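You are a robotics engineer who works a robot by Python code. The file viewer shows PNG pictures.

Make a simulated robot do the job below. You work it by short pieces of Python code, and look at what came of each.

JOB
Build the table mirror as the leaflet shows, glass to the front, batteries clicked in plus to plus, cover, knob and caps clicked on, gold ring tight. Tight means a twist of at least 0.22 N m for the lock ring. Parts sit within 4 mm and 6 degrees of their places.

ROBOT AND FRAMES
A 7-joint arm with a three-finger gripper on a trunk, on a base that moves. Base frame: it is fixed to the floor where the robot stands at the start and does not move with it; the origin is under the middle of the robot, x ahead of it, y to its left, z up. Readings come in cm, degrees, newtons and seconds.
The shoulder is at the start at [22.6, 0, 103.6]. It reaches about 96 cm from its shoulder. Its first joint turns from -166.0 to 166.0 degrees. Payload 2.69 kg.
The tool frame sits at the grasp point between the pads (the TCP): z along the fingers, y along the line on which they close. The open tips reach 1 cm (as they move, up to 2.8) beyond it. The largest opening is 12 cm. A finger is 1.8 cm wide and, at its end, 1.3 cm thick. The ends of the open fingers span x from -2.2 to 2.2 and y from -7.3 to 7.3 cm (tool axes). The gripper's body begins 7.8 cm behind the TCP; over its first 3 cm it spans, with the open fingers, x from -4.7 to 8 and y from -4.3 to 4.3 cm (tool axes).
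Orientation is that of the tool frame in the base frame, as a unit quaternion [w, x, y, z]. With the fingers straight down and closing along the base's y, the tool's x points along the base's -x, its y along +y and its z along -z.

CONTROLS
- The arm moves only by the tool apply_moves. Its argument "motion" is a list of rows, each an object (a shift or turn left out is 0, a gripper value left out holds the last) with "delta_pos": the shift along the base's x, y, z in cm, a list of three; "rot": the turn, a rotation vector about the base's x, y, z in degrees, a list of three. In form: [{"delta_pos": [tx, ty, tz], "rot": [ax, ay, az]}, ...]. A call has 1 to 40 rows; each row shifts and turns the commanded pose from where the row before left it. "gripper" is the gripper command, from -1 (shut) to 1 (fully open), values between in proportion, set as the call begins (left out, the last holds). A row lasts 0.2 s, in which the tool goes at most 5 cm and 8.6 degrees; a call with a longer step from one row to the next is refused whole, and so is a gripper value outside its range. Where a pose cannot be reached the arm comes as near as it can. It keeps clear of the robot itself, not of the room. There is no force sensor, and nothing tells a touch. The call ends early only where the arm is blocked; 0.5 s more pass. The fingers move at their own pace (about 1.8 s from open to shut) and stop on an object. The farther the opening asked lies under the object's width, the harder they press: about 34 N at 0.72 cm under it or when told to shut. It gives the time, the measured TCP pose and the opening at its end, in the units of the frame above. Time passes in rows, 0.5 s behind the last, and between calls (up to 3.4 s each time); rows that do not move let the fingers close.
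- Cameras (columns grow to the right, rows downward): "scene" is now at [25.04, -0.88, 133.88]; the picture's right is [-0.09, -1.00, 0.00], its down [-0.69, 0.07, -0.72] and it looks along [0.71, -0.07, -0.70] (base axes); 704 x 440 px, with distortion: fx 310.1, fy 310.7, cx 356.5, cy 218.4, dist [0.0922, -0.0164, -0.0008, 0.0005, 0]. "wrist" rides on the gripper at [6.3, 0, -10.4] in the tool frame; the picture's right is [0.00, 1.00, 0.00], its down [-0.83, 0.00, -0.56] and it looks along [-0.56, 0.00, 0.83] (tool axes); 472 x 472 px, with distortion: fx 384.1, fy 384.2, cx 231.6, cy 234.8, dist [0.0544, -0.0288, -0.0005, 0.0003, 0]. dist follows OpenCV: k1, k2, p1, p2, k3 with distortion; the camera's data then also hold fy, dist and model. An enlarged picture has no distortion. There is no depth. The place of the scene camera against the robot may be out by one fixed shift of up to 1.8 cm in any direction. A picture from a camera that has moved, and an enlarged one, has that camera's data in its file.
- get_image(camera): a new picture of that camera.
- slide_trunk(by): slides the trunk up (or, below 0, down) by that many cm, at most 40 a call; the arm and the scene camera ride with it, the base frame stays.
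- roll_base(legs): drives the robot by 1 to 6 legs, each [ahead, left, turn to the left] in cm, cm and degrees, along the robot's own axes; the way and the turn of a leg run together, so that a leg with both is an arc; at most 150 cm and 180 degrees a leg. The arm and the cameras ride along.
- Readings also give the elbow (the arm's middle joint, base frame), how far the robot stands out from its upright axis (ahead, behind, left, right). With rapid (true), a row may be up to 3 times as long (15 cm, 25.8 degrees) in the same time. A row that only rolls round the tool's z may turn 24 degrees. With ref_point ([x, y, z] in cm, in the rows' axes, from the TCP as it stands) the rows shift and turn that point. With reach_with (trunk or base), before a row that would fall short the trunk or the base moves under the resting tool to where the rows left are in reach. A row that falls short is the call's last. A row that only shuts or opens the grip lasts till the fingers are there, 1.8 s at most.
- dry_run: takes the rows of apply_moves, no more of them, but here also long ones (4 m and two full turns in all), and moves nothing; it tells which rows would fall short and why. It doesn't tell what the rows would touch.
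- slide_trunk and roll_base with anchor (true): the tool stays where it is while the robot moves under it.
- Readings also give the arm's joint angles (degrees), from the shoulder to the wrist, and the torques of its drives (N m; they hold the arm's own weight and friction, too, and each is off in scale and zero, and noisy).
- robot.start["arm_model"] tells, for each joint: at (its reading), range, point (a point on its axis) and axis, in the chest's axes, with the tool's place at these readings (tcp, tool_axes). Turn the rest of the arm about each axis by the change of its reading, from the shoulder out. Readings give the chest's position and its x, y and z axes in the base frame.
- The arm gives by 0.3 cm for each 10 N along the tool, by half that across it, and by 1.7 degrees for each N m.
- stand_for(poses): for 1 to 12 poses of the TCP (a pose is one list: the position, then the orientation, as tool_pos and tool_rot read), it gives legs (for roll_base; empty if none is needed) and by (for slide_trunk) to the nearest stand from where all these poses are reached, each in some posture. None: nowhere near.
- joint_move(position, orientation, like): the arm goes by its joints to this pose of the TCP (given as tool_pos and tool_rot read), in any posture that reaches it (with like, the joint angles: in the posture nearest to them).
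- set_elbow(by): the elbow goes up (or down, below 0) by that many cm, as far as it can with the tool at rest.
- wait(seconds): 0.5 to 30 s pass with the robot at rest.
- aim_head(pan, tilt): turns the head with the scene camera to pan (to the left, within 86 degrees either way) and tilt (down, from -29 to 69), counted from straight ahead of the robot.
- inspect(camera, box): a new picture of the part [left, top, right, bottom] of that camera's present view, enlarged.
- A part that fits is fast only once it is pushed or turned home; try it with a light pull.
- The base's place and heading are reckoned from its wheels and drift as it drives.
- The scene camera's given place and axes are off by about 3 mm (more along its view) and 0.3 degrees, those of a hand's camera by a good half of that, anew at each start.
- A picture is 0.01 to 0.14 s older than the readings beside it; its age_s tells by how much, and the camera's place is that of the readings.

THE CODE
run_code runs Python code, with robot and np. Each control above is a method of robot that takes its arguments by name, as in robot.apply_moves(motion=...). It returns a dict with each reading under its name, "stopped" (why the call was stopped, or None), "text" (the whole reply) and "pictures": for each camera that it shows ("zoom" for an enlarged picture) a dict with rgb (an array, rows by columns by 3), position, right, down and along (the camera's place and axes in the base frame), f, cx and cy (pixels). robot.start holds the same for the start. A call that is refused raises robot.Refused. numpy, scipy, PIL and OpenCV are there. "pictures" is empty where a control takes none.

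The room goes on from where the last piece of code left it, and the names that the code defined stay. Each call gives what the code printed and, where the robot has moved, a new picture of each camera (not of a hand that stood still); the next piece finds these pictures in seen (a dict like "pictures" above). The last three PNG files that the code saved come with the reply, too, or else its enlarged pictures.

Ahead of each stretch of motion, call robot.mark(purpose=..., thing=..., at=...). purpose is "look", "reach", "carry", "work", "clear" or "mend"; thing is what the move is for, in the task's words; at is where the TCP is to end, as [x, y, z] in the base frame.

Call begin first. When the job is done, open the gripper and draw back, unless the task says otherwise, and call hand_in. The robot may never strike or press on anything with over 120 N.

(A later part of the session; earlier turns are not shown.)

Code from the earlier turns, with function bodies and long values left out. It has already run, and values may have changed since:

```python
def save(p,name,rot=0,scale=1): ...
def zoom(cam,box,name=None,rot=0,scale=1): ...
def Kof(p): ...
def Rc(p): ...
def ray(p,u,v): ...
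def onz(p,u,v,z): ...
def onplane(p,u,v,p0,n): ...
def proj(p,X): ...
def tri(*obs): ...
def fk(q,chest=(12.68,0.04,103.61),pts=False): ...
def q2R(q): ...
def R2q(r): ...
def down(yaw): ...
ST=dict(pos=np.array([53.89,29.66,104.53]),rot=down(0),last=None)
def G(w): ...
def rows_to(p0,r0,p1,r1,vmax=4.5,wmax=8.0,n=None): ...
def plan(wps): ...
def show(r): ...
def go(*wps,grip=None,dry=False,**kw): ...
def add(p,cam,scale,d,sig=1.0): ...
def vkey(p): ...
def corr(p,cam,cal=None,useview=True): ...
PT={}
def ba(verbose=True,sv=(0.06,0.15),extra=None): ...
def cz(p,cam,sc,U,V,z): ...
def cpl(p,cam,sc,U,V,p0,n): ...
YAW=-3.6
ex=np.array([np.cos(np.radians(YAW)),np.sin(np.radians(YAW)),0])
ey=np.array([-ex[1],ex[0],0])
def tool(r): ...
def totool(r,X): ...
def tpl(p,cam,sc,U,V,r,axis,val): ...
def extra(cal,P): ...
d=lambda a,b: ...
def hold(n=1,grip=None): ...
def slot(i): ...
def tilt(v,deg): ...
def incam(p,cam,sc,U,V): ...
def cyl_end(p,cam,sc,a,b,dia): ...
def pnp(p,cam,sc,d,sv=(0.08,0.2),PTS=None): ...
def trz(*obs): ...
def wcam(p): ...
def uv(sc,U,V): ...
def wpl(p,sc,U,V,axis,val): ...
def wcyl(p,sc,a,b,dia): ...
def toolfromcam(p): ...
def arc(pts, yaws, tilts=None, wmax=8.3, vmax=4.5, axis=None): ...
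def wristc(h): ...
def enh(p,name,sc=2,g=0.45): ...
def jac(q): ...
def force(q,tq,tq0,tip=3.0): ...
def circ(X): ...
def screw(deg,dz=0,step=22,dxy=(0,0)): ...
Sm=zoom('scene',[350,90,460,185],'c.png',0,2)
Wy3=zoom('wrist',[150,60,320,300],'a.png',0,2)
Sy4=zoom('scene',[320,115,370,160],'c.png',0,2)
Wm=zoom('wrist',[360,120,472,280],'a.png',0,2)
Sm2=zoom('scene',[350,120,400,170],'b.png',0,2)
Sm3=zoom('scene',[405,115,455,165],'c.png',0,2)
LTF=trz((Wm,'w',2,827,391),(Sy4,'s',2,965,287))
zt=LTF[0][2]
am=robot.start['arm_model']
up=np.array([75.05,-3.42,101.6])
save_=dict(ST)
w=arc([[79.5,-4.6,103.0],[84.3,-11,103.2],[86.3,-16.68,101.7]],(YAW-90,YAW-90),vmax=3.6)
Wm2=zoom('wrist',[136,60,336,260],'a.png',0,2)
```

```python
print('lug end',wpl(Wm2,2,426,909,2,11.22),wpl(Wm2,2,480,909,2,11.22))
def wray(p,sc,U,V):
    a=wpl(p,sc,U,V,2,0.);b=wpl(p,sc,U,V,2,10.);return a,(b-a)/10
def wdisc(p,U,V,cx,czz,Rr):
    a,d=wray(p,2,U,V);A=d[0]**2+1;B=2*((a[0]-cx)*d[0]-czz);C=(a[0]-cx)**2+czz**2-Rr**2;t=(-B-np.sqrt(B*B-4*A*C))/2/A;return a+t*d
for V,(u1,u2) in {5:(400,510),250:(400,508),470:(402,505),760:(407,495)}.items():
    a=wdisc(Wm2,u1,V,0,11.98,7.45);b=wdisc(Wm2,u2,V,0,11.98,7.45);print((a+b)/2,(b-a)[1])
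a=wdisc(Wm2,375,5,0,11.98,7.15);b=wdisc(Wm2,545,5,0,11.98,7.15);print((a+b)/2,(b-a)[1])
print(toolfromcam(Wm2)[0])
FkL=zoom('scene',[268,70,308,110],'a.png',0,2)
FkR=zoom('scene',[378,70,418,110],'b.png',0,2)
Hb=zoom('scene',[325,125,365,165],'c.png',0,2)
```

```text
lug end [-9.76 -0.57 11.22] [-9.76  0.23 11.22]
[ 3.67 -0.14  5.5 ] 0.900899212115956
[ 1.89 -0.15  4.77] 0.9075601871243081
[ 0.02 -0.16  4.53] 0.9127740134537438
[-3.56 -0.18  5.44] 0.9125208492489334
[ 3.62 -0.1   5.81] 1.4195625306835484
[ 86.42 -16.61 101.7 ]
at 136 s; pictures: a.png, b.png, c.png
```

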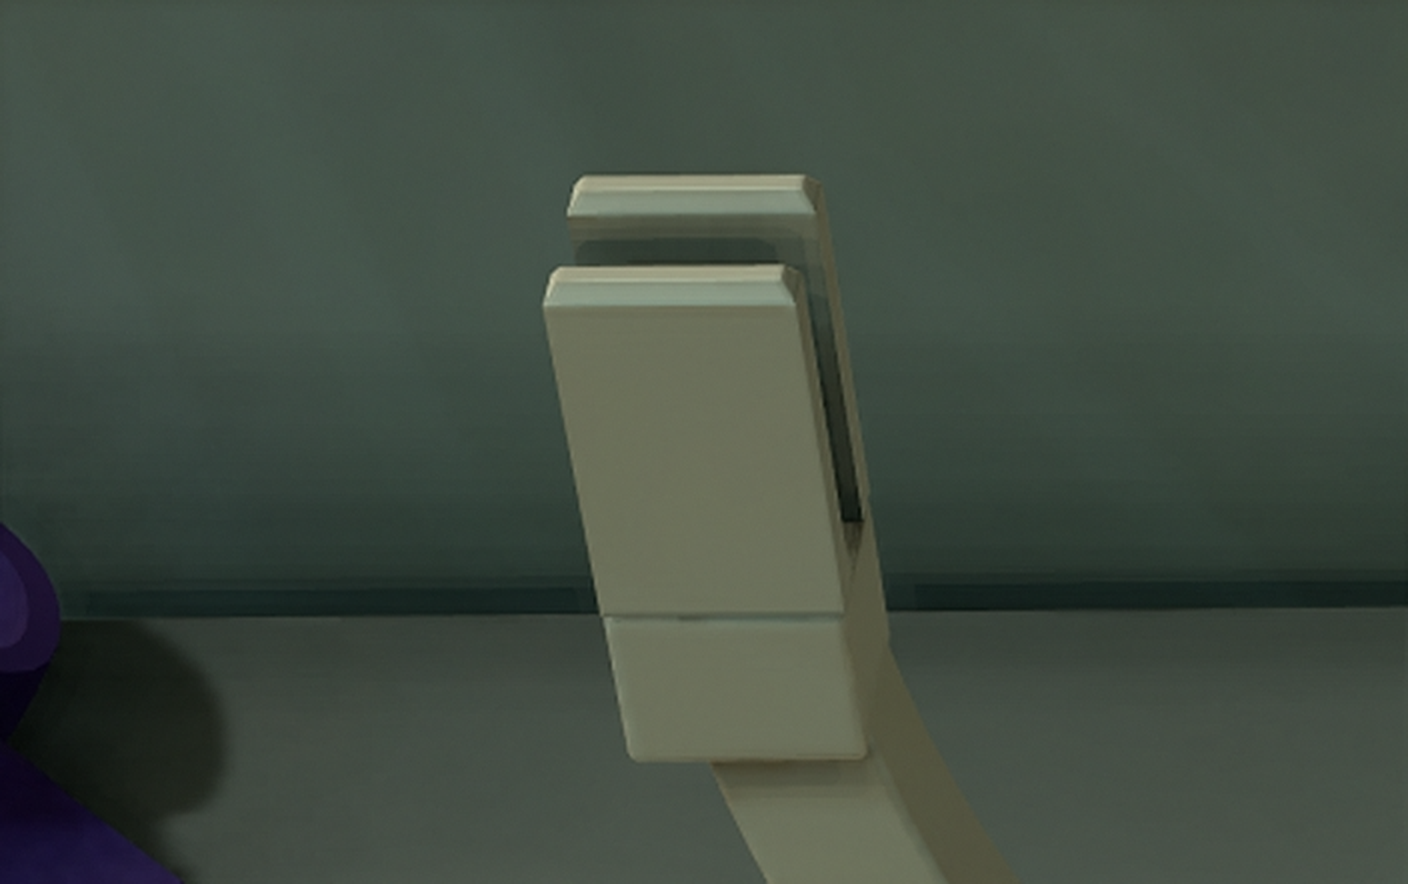

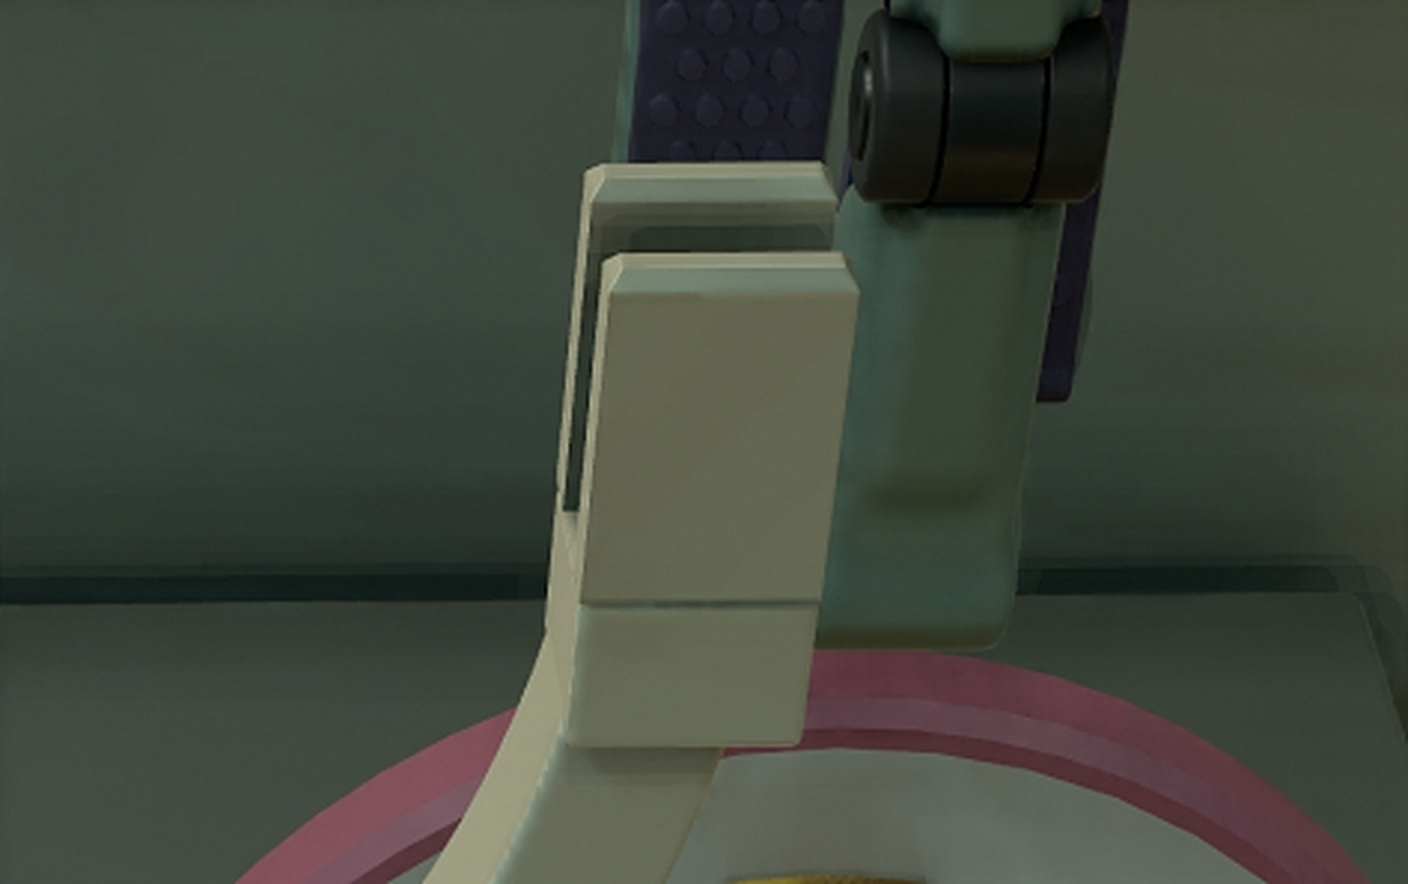

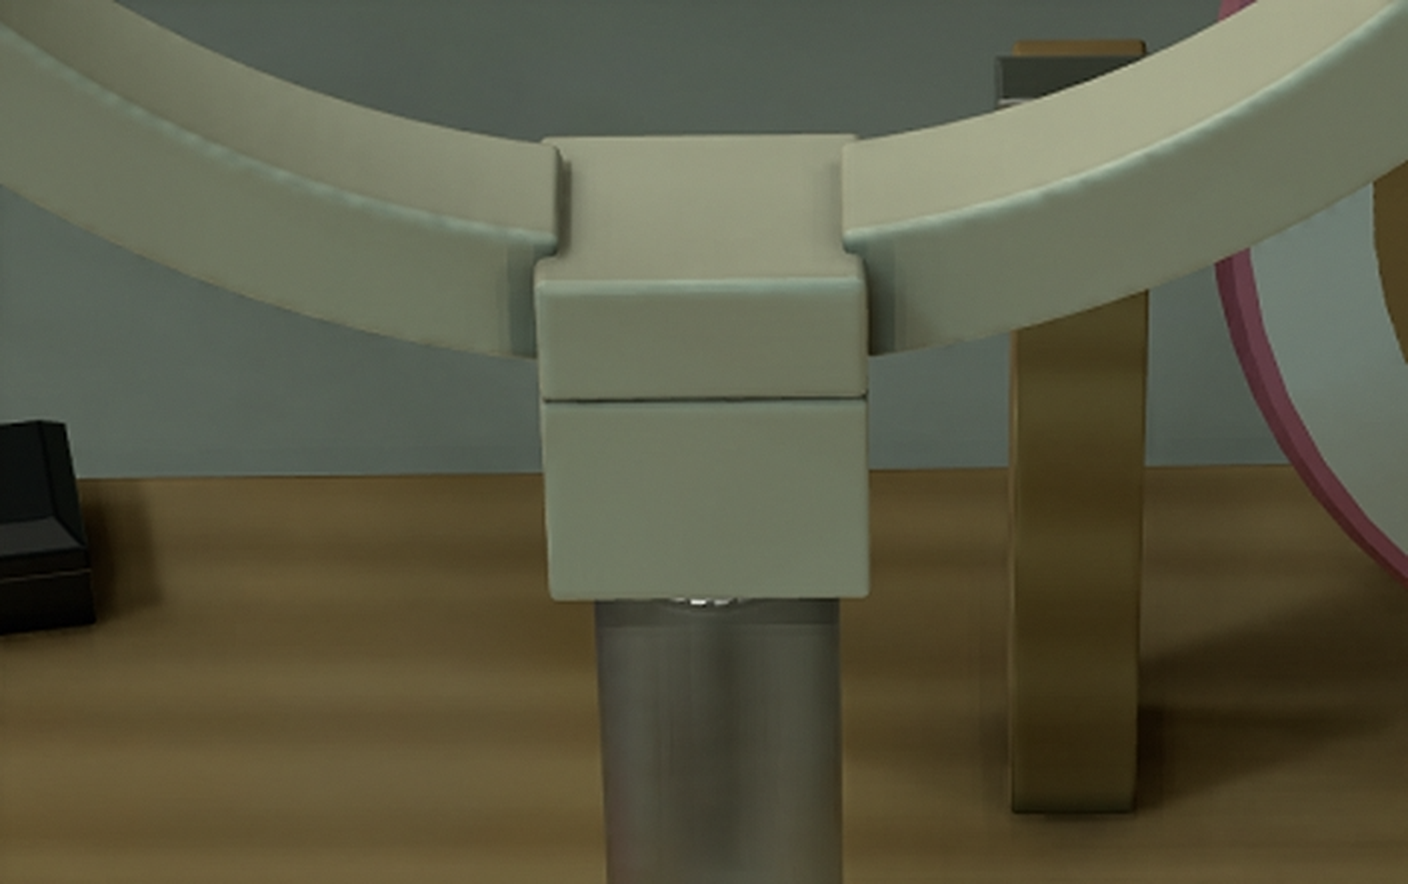

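```python
o=np.array([75.06,-3.43,0])
for nm,p,L in (('L',FkL,[(543,306),(797,305),(604,615),(843,614)]),('R',FkR,[(609,295),(859,293),(581,603),(819,601)])):
    a=np.array([cpl(p,'s',2,U,V,o-0.9*ex,ex) for U,V in L]);print(nm,np.c_[(a-o)@ey,a[:,2]].T)
for z in (107.8,):
  for nm,p,L in (('L',FkL,[(562,281),(783,280),(559,267),(783,266),(585,191),(805,190),(581,176),(805,175)]),('R',FkR,[(622,267),(844,265),(620,254),(843,252),(603,180),(825,178),(601,165),(823,163)])):
    a=np.array([cz(p,'s',2,U,V,z) for U,V in L]);print(nm,np.c_[(a-o)@ex,(a-o)@ey].T)
a=np.array([cpl(Hb,'s',2,U,V,o-1.08*ex,ex) for U,V in [(551,599),(869,598),(535,285),(866,282)]]);print(np.c_[(a-o)@ey,a[:,2]].T)
robot.mark(purpose='reach',thing='mirror',at=[86.16,-16.7,97.6])
r=go(([86.16,-16.7,97.6],None,dict(n=2)))
r=hold(1,grip=0.4)
Wm3=zoom('wrist',[136,100,336,330],'a.png',0,2)
Sm4=zoom('scene',[350,80,450,170],'b.png',0,2)
```

```text
L [[ 10.08   8.27  10.06   8.3 ]
 [107.62 107.61 105.25 105.24]]
R [[ -8.14  -9.94  -8.15  -9.93]
 [107.59 107.59 105.22 105.22]]
L [[-0.9  -0.91 -0.7  -0.71  0.42  0.41  0.65  0.64]
 [ 9.92  8.34  9.96  8.37  9.92  8.33  9.98  8.35]]
R [[-0.91 -0.91 -0.72 -0.72  0.38  0.38  0.6   0.61]
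 [-8.21 -9.8  -8.21 -9.82 -8.2  -9.82 -8.21 -9.83]]
[[ 1.47 -1.32  1.47 -1.31]
 [94.23 94.2  97.51 97.51]]
t 136.9 pos [86.25, -16.65, 97.67] err [0.09 0.05 0.07] roterr [ 0.07 -0.25  0.11] grip 3.37 stopped None
  q [40.8, 104.7, -86.1, 50.5, -80.9, 102.1, -75.2] tq [-0.37, 21.74, 5.65, -0.82, 0.09, -0.03, 0.0] elbow [50.96, -20.11, 113.1] chest [12.57, 0.03, 103.59]
t 137.8 pos [86.25, -16.64, 97.68] err [0.09 0.06 0.08] roterr [ 0.16 -0.17  0.11] grip 1.42 stopped None
  q [40.8, 104.7, -86.1, 50.5, -80.9, 102.1, -75.2] tq [-0.29, 21.46, 5.61, -0.82, -0.06, -0.08, 0.07] elbow [51.04, -19.81, 113.04] chest [12.57, 0.03, 103.59]
at 138 s; pictures: scene, wrist, a.png, b.png
```

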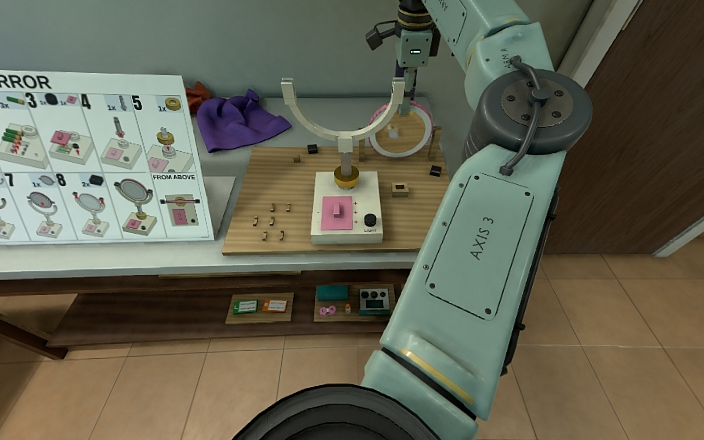

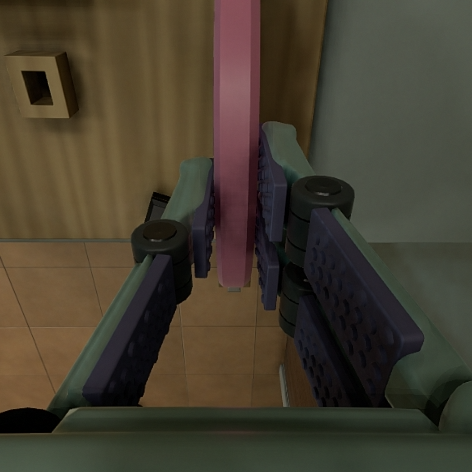

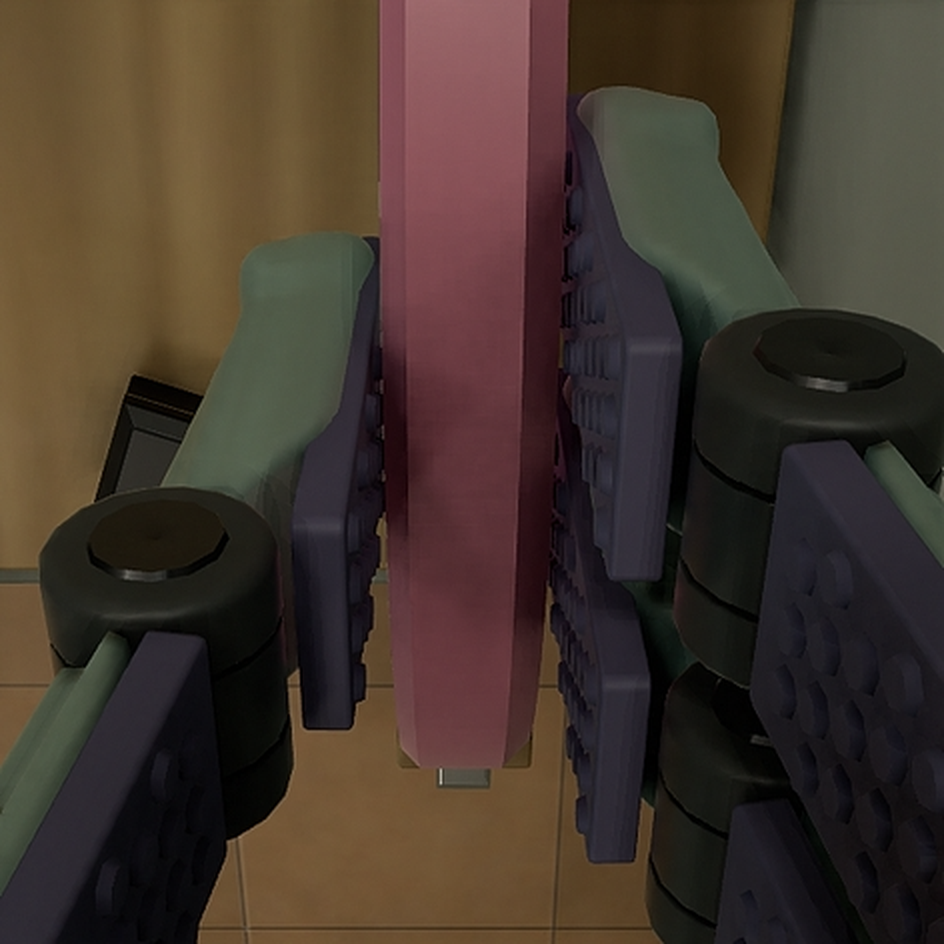

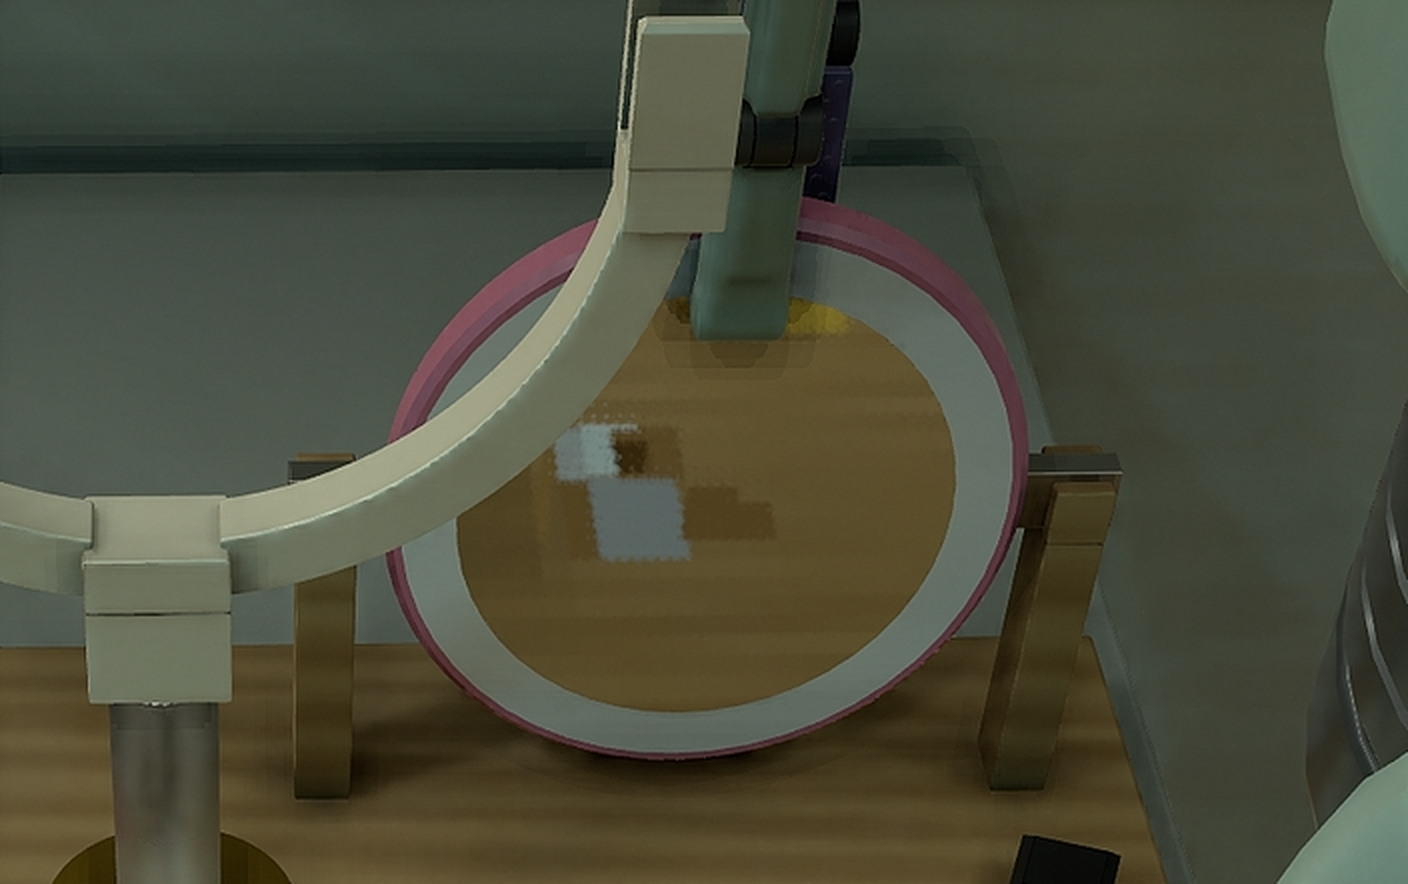

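```python
print('lug end',wpl(Wm3,2,437,787,2,7.12),wpl(Wm3,2,490,787,2,7.12))
robot.mark(purpose='carry',thing='mirror',at=[75.05,-3.36,113.9])
up=np.array([86.16,-16.7,100.2])
save_=dict(ST);ST['pos']=up;w=arc([[84.0,-15.0,105.8],[80.4,-8.6,112.8],[77.9,-3.75,116.6]],(YAW-90,YAW-90),vmax=3.3);ST.update(save_)
path=[(up,None,dict(n=2)),*w,([76.5,-3.45,116.95],None,dict(n=1)),([75.03,-3.36,116.95],None,dict(n=2))]
d=robot.dry_run(motion=plan(path)[0])['text'];print(d)
if d.startswith('every'):
    r=go(*path);T0m=np.array(r['joint torques'])
    Wm4=zoom('wrist',[186,235,286,335],'a.png',0,2)
    FkL2=zoom('scene',[268,60,308,100],'b.png',0,2)
    FkR2=zoom('scene',[378,60,418,100],'c.png',0,2)
```

```text
lug end [-9.67 -0.44  7.12] [-9.67  0.35  7.12]
every row is in reach
t 140.6 pos [75.29, -3.46, 116.98] err [ 0.26 -0.1   0.03] roterr [ 0.16 -0.17 -0.13] grip 1.42 stopped None
  q [43.7, 123.1, -75.4, 65.9, -63.1, 114.4, -53.9] tq [-0.76, 16.72, 5.92, -3.29, 0.12, -0.06, -0.01] elbow [46.4, -18.22, 123.94] chest [12.57, 0.03, 103.61]
at 141 s; pictures: scene, wrist, a.png, b.png, c.png
```

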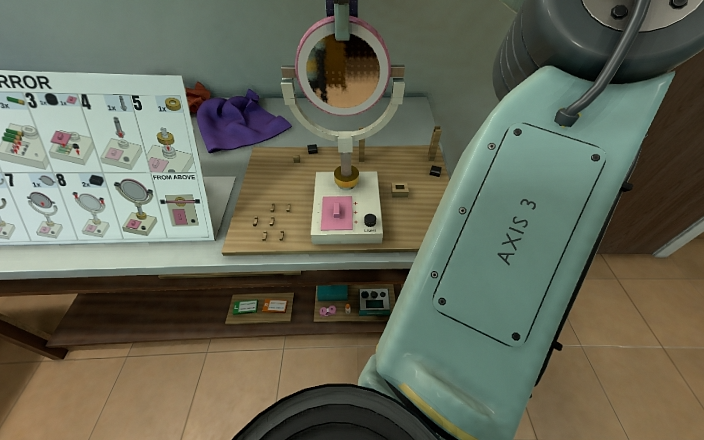

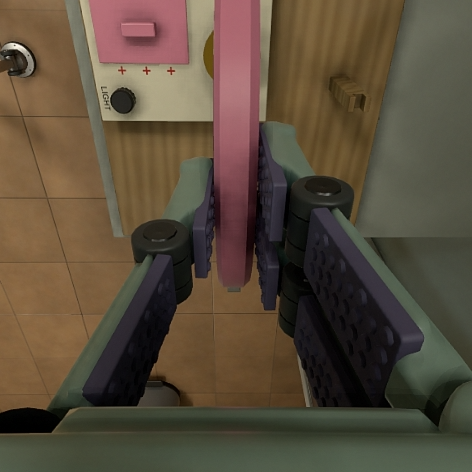

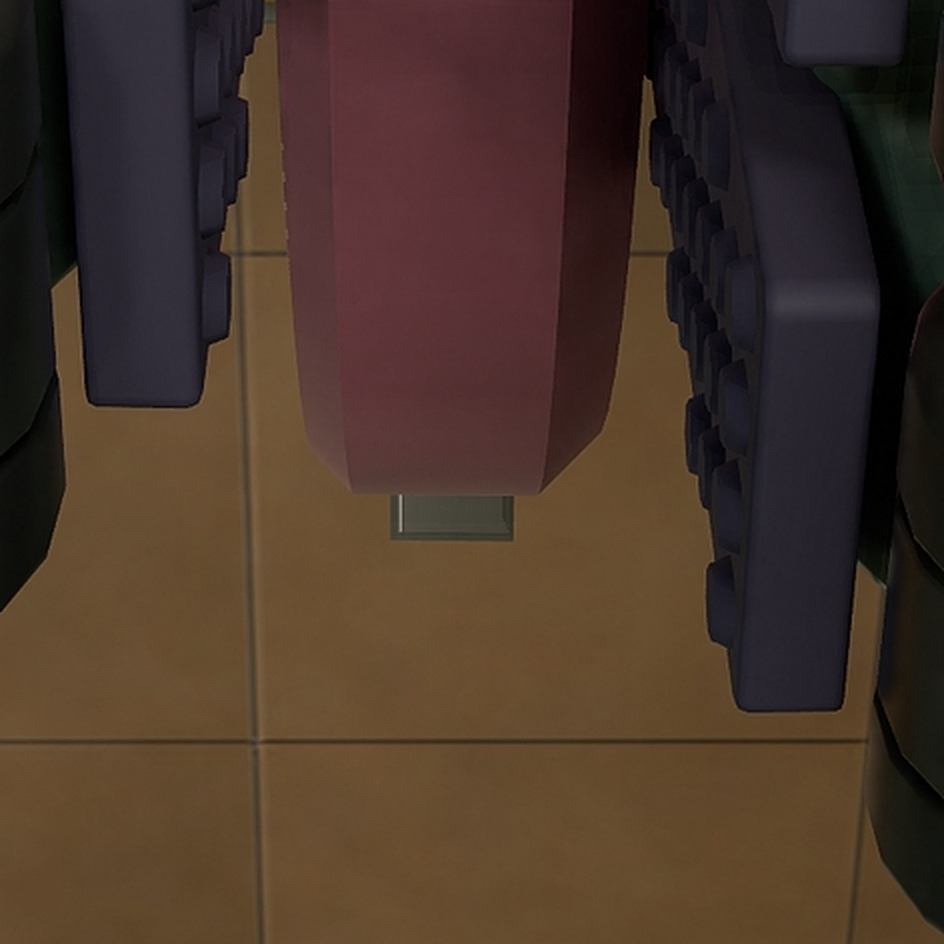

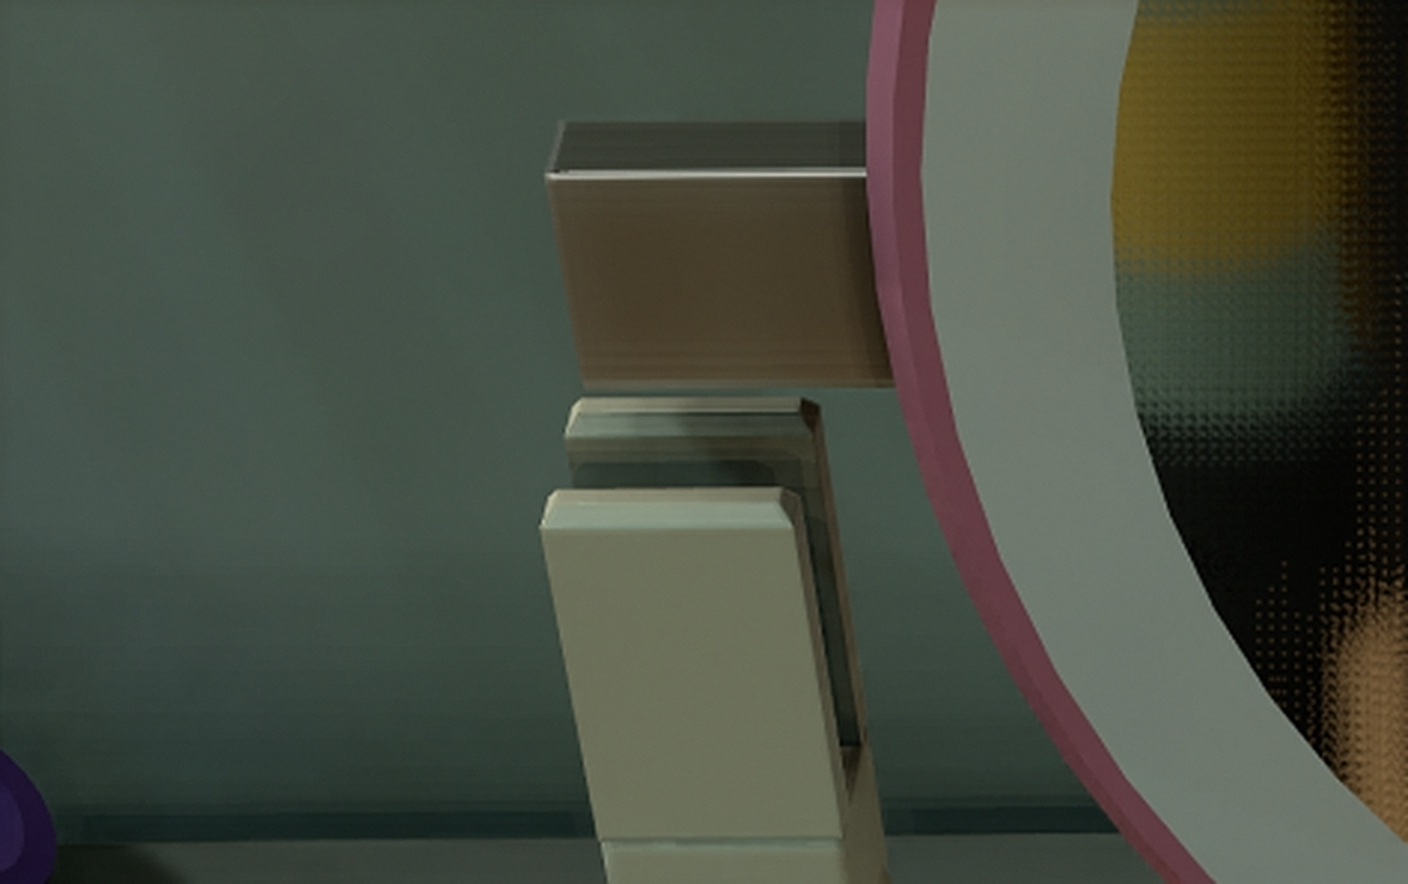

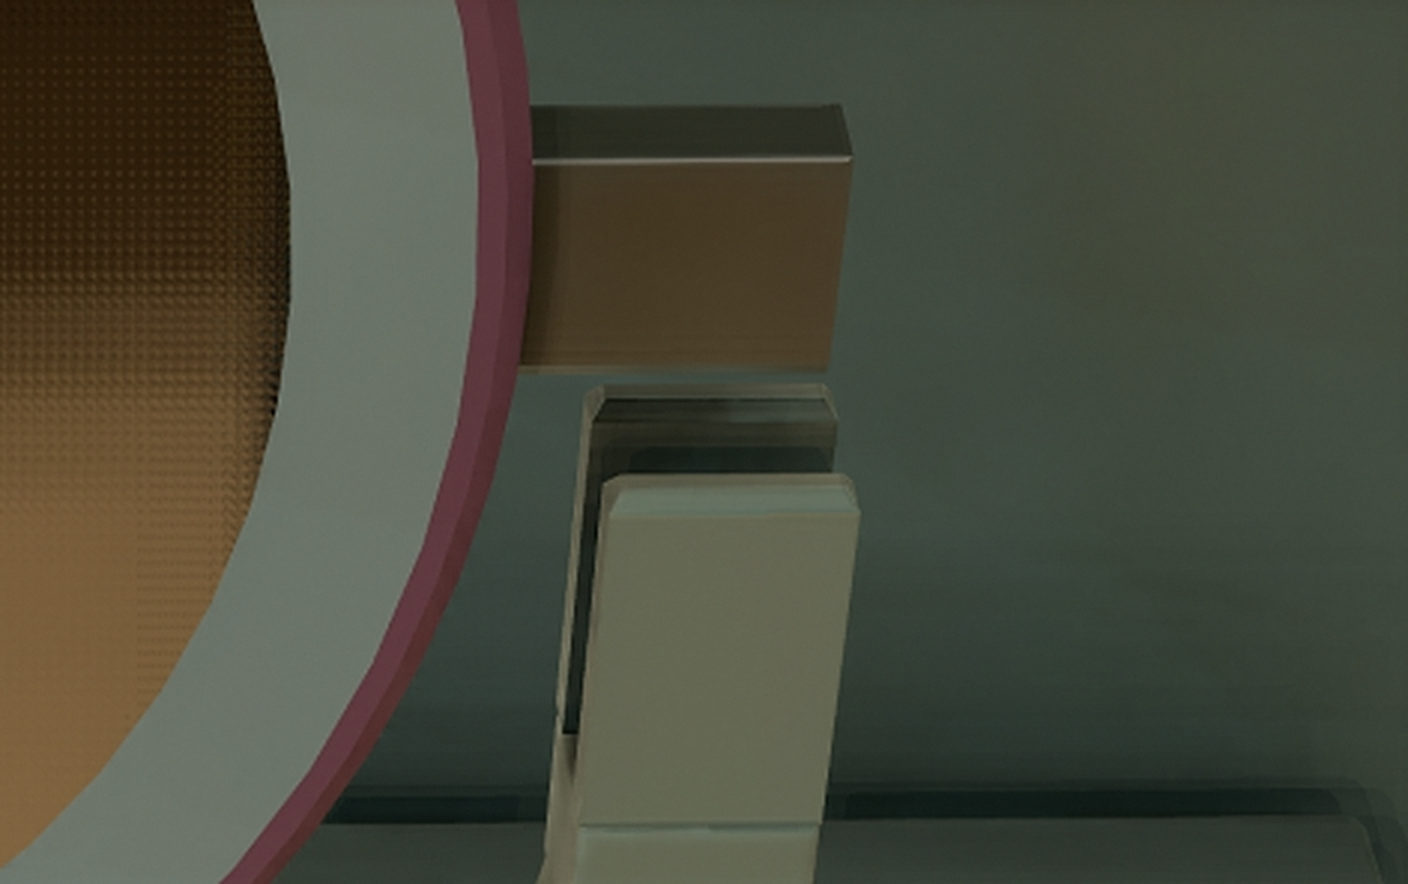

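```python
o=np.array([75.06,-3.43,0])
for nm,p,L in (('L',FkL2,[(541,529),(795,528),(602,839),(842,838)]),('R',FkR2,[(610,517),(860,514),(580,826),(820,823)])):
    a=np.array([cpl(p,'s',2,U,V,o-0.9*ex,ex) for U,V in L]);print(nm,np.c_[(a-o)@ey,a[:,2]].T)
for nm,p,L in (('L',FkL2,[(545,175),(583,389),(880,388)]),('R',FkR2,[(853,157),(829,371),(530,373)])):
    a=np.array([cpl(p,'s',2,U,V,o-0.4*ex,ex) for U,V in L]);print('lug',nm,np.c_[(a-o)@ey,a[:,2]].T)
print('lug length in stand',np.linalg.norm(cz(Sm3,'s',2,918,241,90.53)-cz(Sy4,'s',2,965,287,90.53)))
print(toolfromcam(Wm4)[0],toolfromcam(Wm3)[0])
print('lug end',wpl(Wm4,2,391,541,2,7.12),wpl(Wm4,2,514,541,2,7.12))
Wp2=zoom('wrist',[100,30,280,130],'a.png',0,2)
```

```text
L [[ 10.04   8.24  10.02   8.26]
 [107.6  107.59 105.23 105.22]]
R [[ -8.17  -9.97  -8.17  -9.96]
 [107.57 107.58 105.21 105.21]]
lug L [[  9.67   9.67   7.58]
 [109.88 108.37 108.36]]
lug R [[ -9.7   -9.71  -7.58]
 [109.89 108.38 108.38]]
lug length in stand 19.470011419964525
[ 75.05  -3.34 116.87] [ 86.17 -16.6   97.57]
lug end [-9.71 -0.45  7.12] [-9.71  0.36  7.12]
at 141 s; pictures: a.png
```

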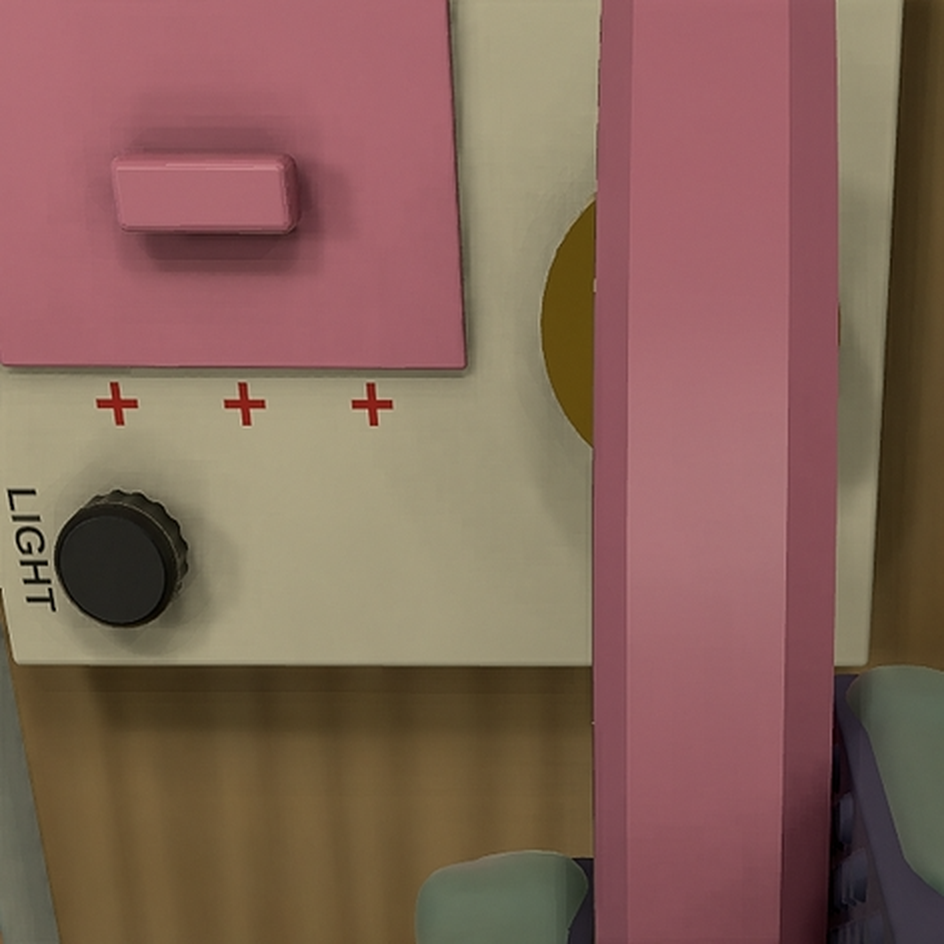

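```python
D=dict(P1=(117,404),P2=(245,404),P3=(372,404),BR=(867,665),FR=(15,663))
for n,(U,V) in D.items(): print(n,cz(Wp2,'w',2,U,V,PT[n][2])-PT[n])
print('ring',(cz(Wp2,'w',2,541,322,87.85)+cz(Wp2,'w',2,841,322,87.85))/2, (wpl(Wp2,2,541,322,2,29.05)+wpl(Wp2,2,841,322,2,29.05))/2)
print('ring before',(cz(Wy3,'w',2,290,152,87.85)+cz(Wy3,'w',2,642,152,87.85))/2,(wpl(Wy3,2,290,152,2,13.2)+wpl(Wy3,2,642,152,2,13.2))/2)
pnp(Wp2,'w',2,D)
T,Q=toolfromcam(Wp2);print(T,(Q*ST['rot'].inv()).as_rotvec(degrees=True))
for nm,pt in (('right lug',[-9.1,-0.045,8.63]),('left lug',[9.1,0.02,8.63])):
    v=T+Q.apply(pt)-o;print(nm,v@ex,v@ey,v[2])
for V,(u1,u2) in {5:(634,789),470:(628,787),930:(626,780)}.items():
    a=wdisc(Wp2,u1,V,0,7.88,7.45);b=wdisc(Wp2,u2,V,0,7.88,7.45);print((a+b)/2,(b-a)[1])
```

```text
P1 [-0.12  0.15  0.  ]
P2 [-0.11  0.16  0.  ]
P3 [-0.12  0.17  0.  ]
BR [-0.16  0.18  0.  ]
FR [-0.16  0.21  0.  ]
ring [74.97 -3.13 87.85] [ 0.18 -0.16 29.05]
ring before [75.03 -3.09 87.85] [ 0.26 -0.07 13.2 ]
pnp [ 0.02 -0.03  0.02 -0.16 -0.13  0.1 ] rms 0.43456728101783854
[ 75.1  -3.4 116.9] [-0.14 -0.27  0.32]
right lug 0.08987540052423962 -9.085287728500374 108.29381228944045
left lug 0.05309317153699093 9.114750817999878 108.25548509888694
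[ 5.9  -0.04  3.34] 0.9058923273855901
[ 3.73 -0.06  1.43] 0.8998064205251713
[ 1.31 -0.09  0.55] 0.9176348665646277
at 141 s; pictures: none, as the robot has not moved
```

```python
robot.mark(purpose='carry',thing='mirror',at=[74.96,-3.31,113.9])
r=go(([74.96,-3.31,116.55],None,dict(n=1)),([74.96,-3.31,115.8],None,dict(n=2)))
print('F',force(r['joint angles'],r['joint torques'],T0m,8.6))
FkL3=zoom('scene',[268,60,308,100],'b.png',0,2)
FkR3=zoom('scene',[378,60,418,100],'c.png',0,2)
```

```text
t 141.5 pos [75.37, -3.28, 115.68] err [ 0.41  0.03 -0.12] roterr [-0.01 -0.16  0.04] grip 1.42 stopped None
  q [44.5, 122.2, -75.4, 68.2, -63.2, 113.2, -52.9] tq [0.09, 16.47, 6.94, -2.97, 0.01, -0.17, 0.08] elbow [46.08, -18.9, 123.52] chest [12.59, 0.03, 103.61]
F [-0.47  0.21 -0.63]
at 142 s; pictures: scene, wrist, b.png, c.png
```

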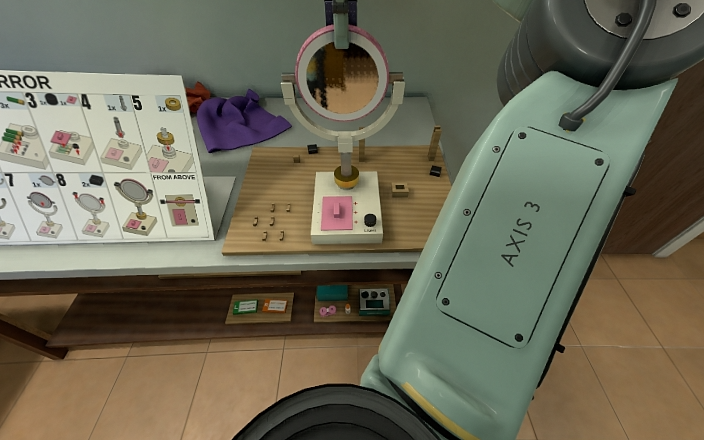

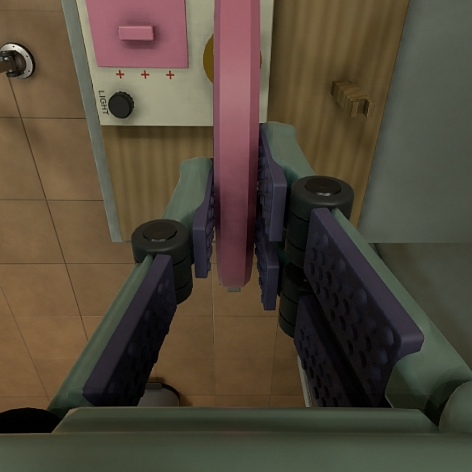

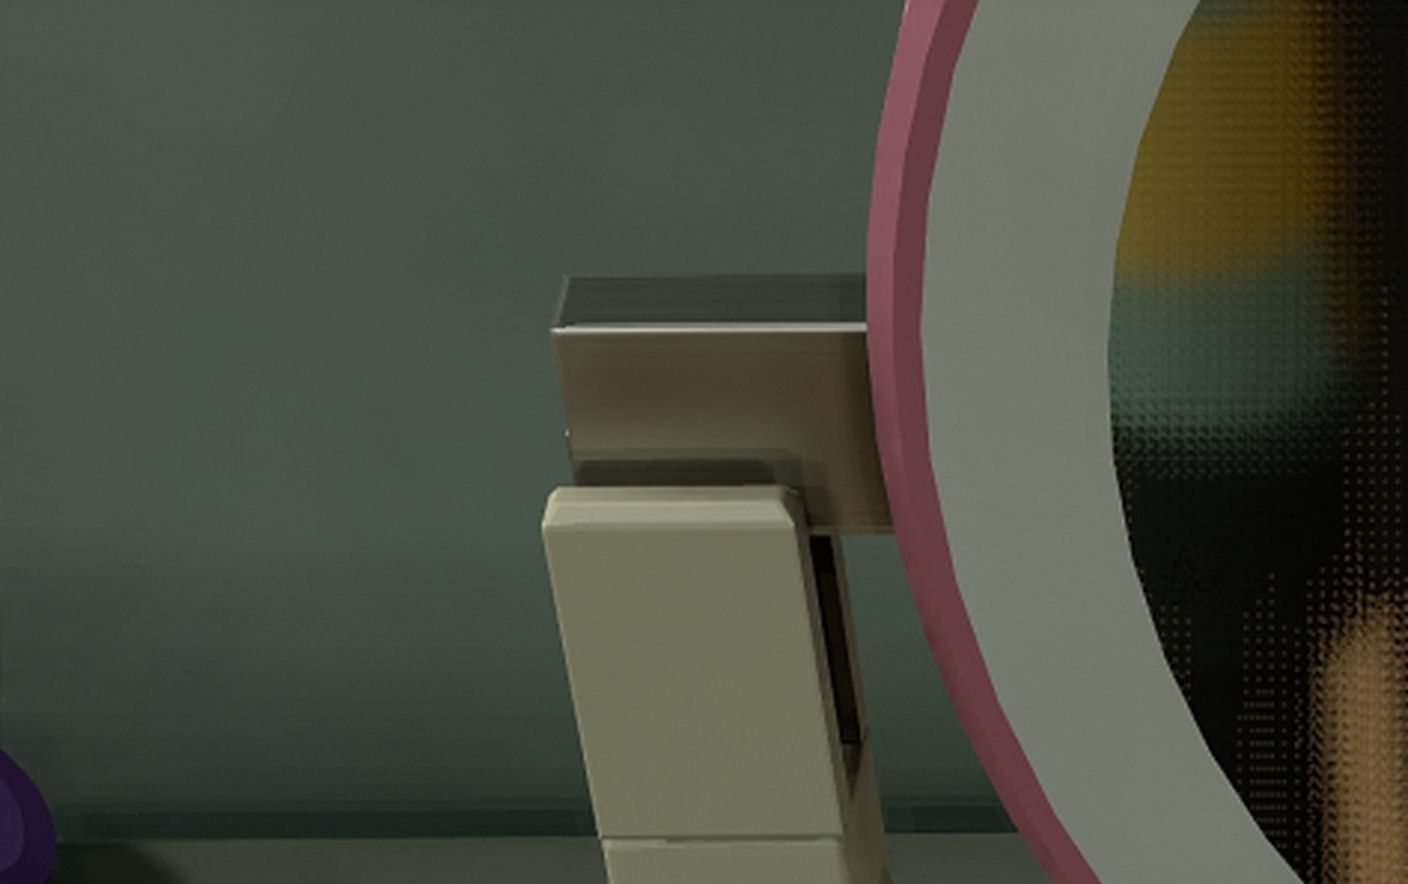

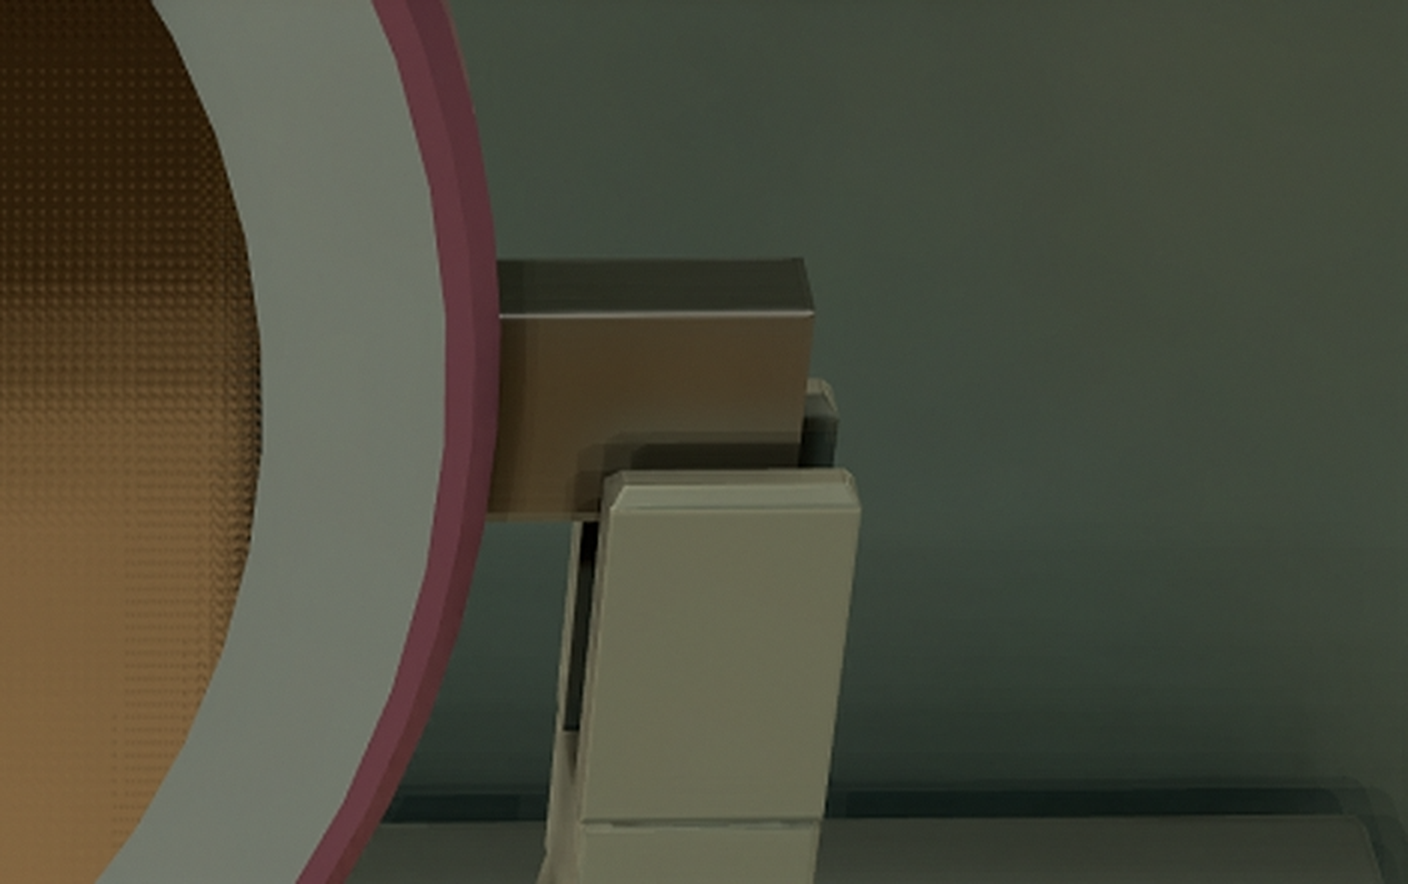

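```python
a=np.array([cpl(FkL3,'s',2,551,329,o-0.4*ex,ex),cpl(FkR3,'s',2,815,313,o-0.4*ex,ex),cpl(FkL3,'s',2,542,527,o-0.9*ex,ex),cpl(FkR3,'s',2,861,511,o-0.9*ex,ex)]);yy=(a-o)@ey;print(yy,a[:,2])
dy=yy[2:].mean()-yy[:2].mean();print(dy)
robot.mark(purpose='carry',thing='mirror',at=[74.94,-3.31+dy,113.9])
r=go(([74.94,-3.31+dy,114.3],None,dict(n=2)),([74.94,-3.31+dy,113.65],None,dict(n=2)))
print('F',force(r['joint angles'],r['joint torques'],T0m,8.6))
FkL4=zoom('scene',[268,70,308,110],'b.png',0,2)
FkR4=zoom('scene',[378,70,418,110],'c.png',0,2)
```

```text
[ 9.83 -9.55 10.04 -9.96] [108.79 108.78 107.61 107.59]
-0.09901746031640002
t 142.5 pos [75.12, -3.4, 113.76] err [0.18 0.01 0.11] roterr [ 0.07 -0.25  0.04] grip 1.42 stopped None
  q [46.1, 120.6, -75.4, 71.8, -63.5, 111.2, -51.6] tq [0.37, 14.18, 5.29, -1.72, -0.05, -0.2, 0.06] elbow [45.98, -19.65, 122.55] chest [12.62, 0.05, 103.58]
F [-0.65  0.31  5.27]
at 143 s; pictures: scene, wrist, b.png, c.png
```

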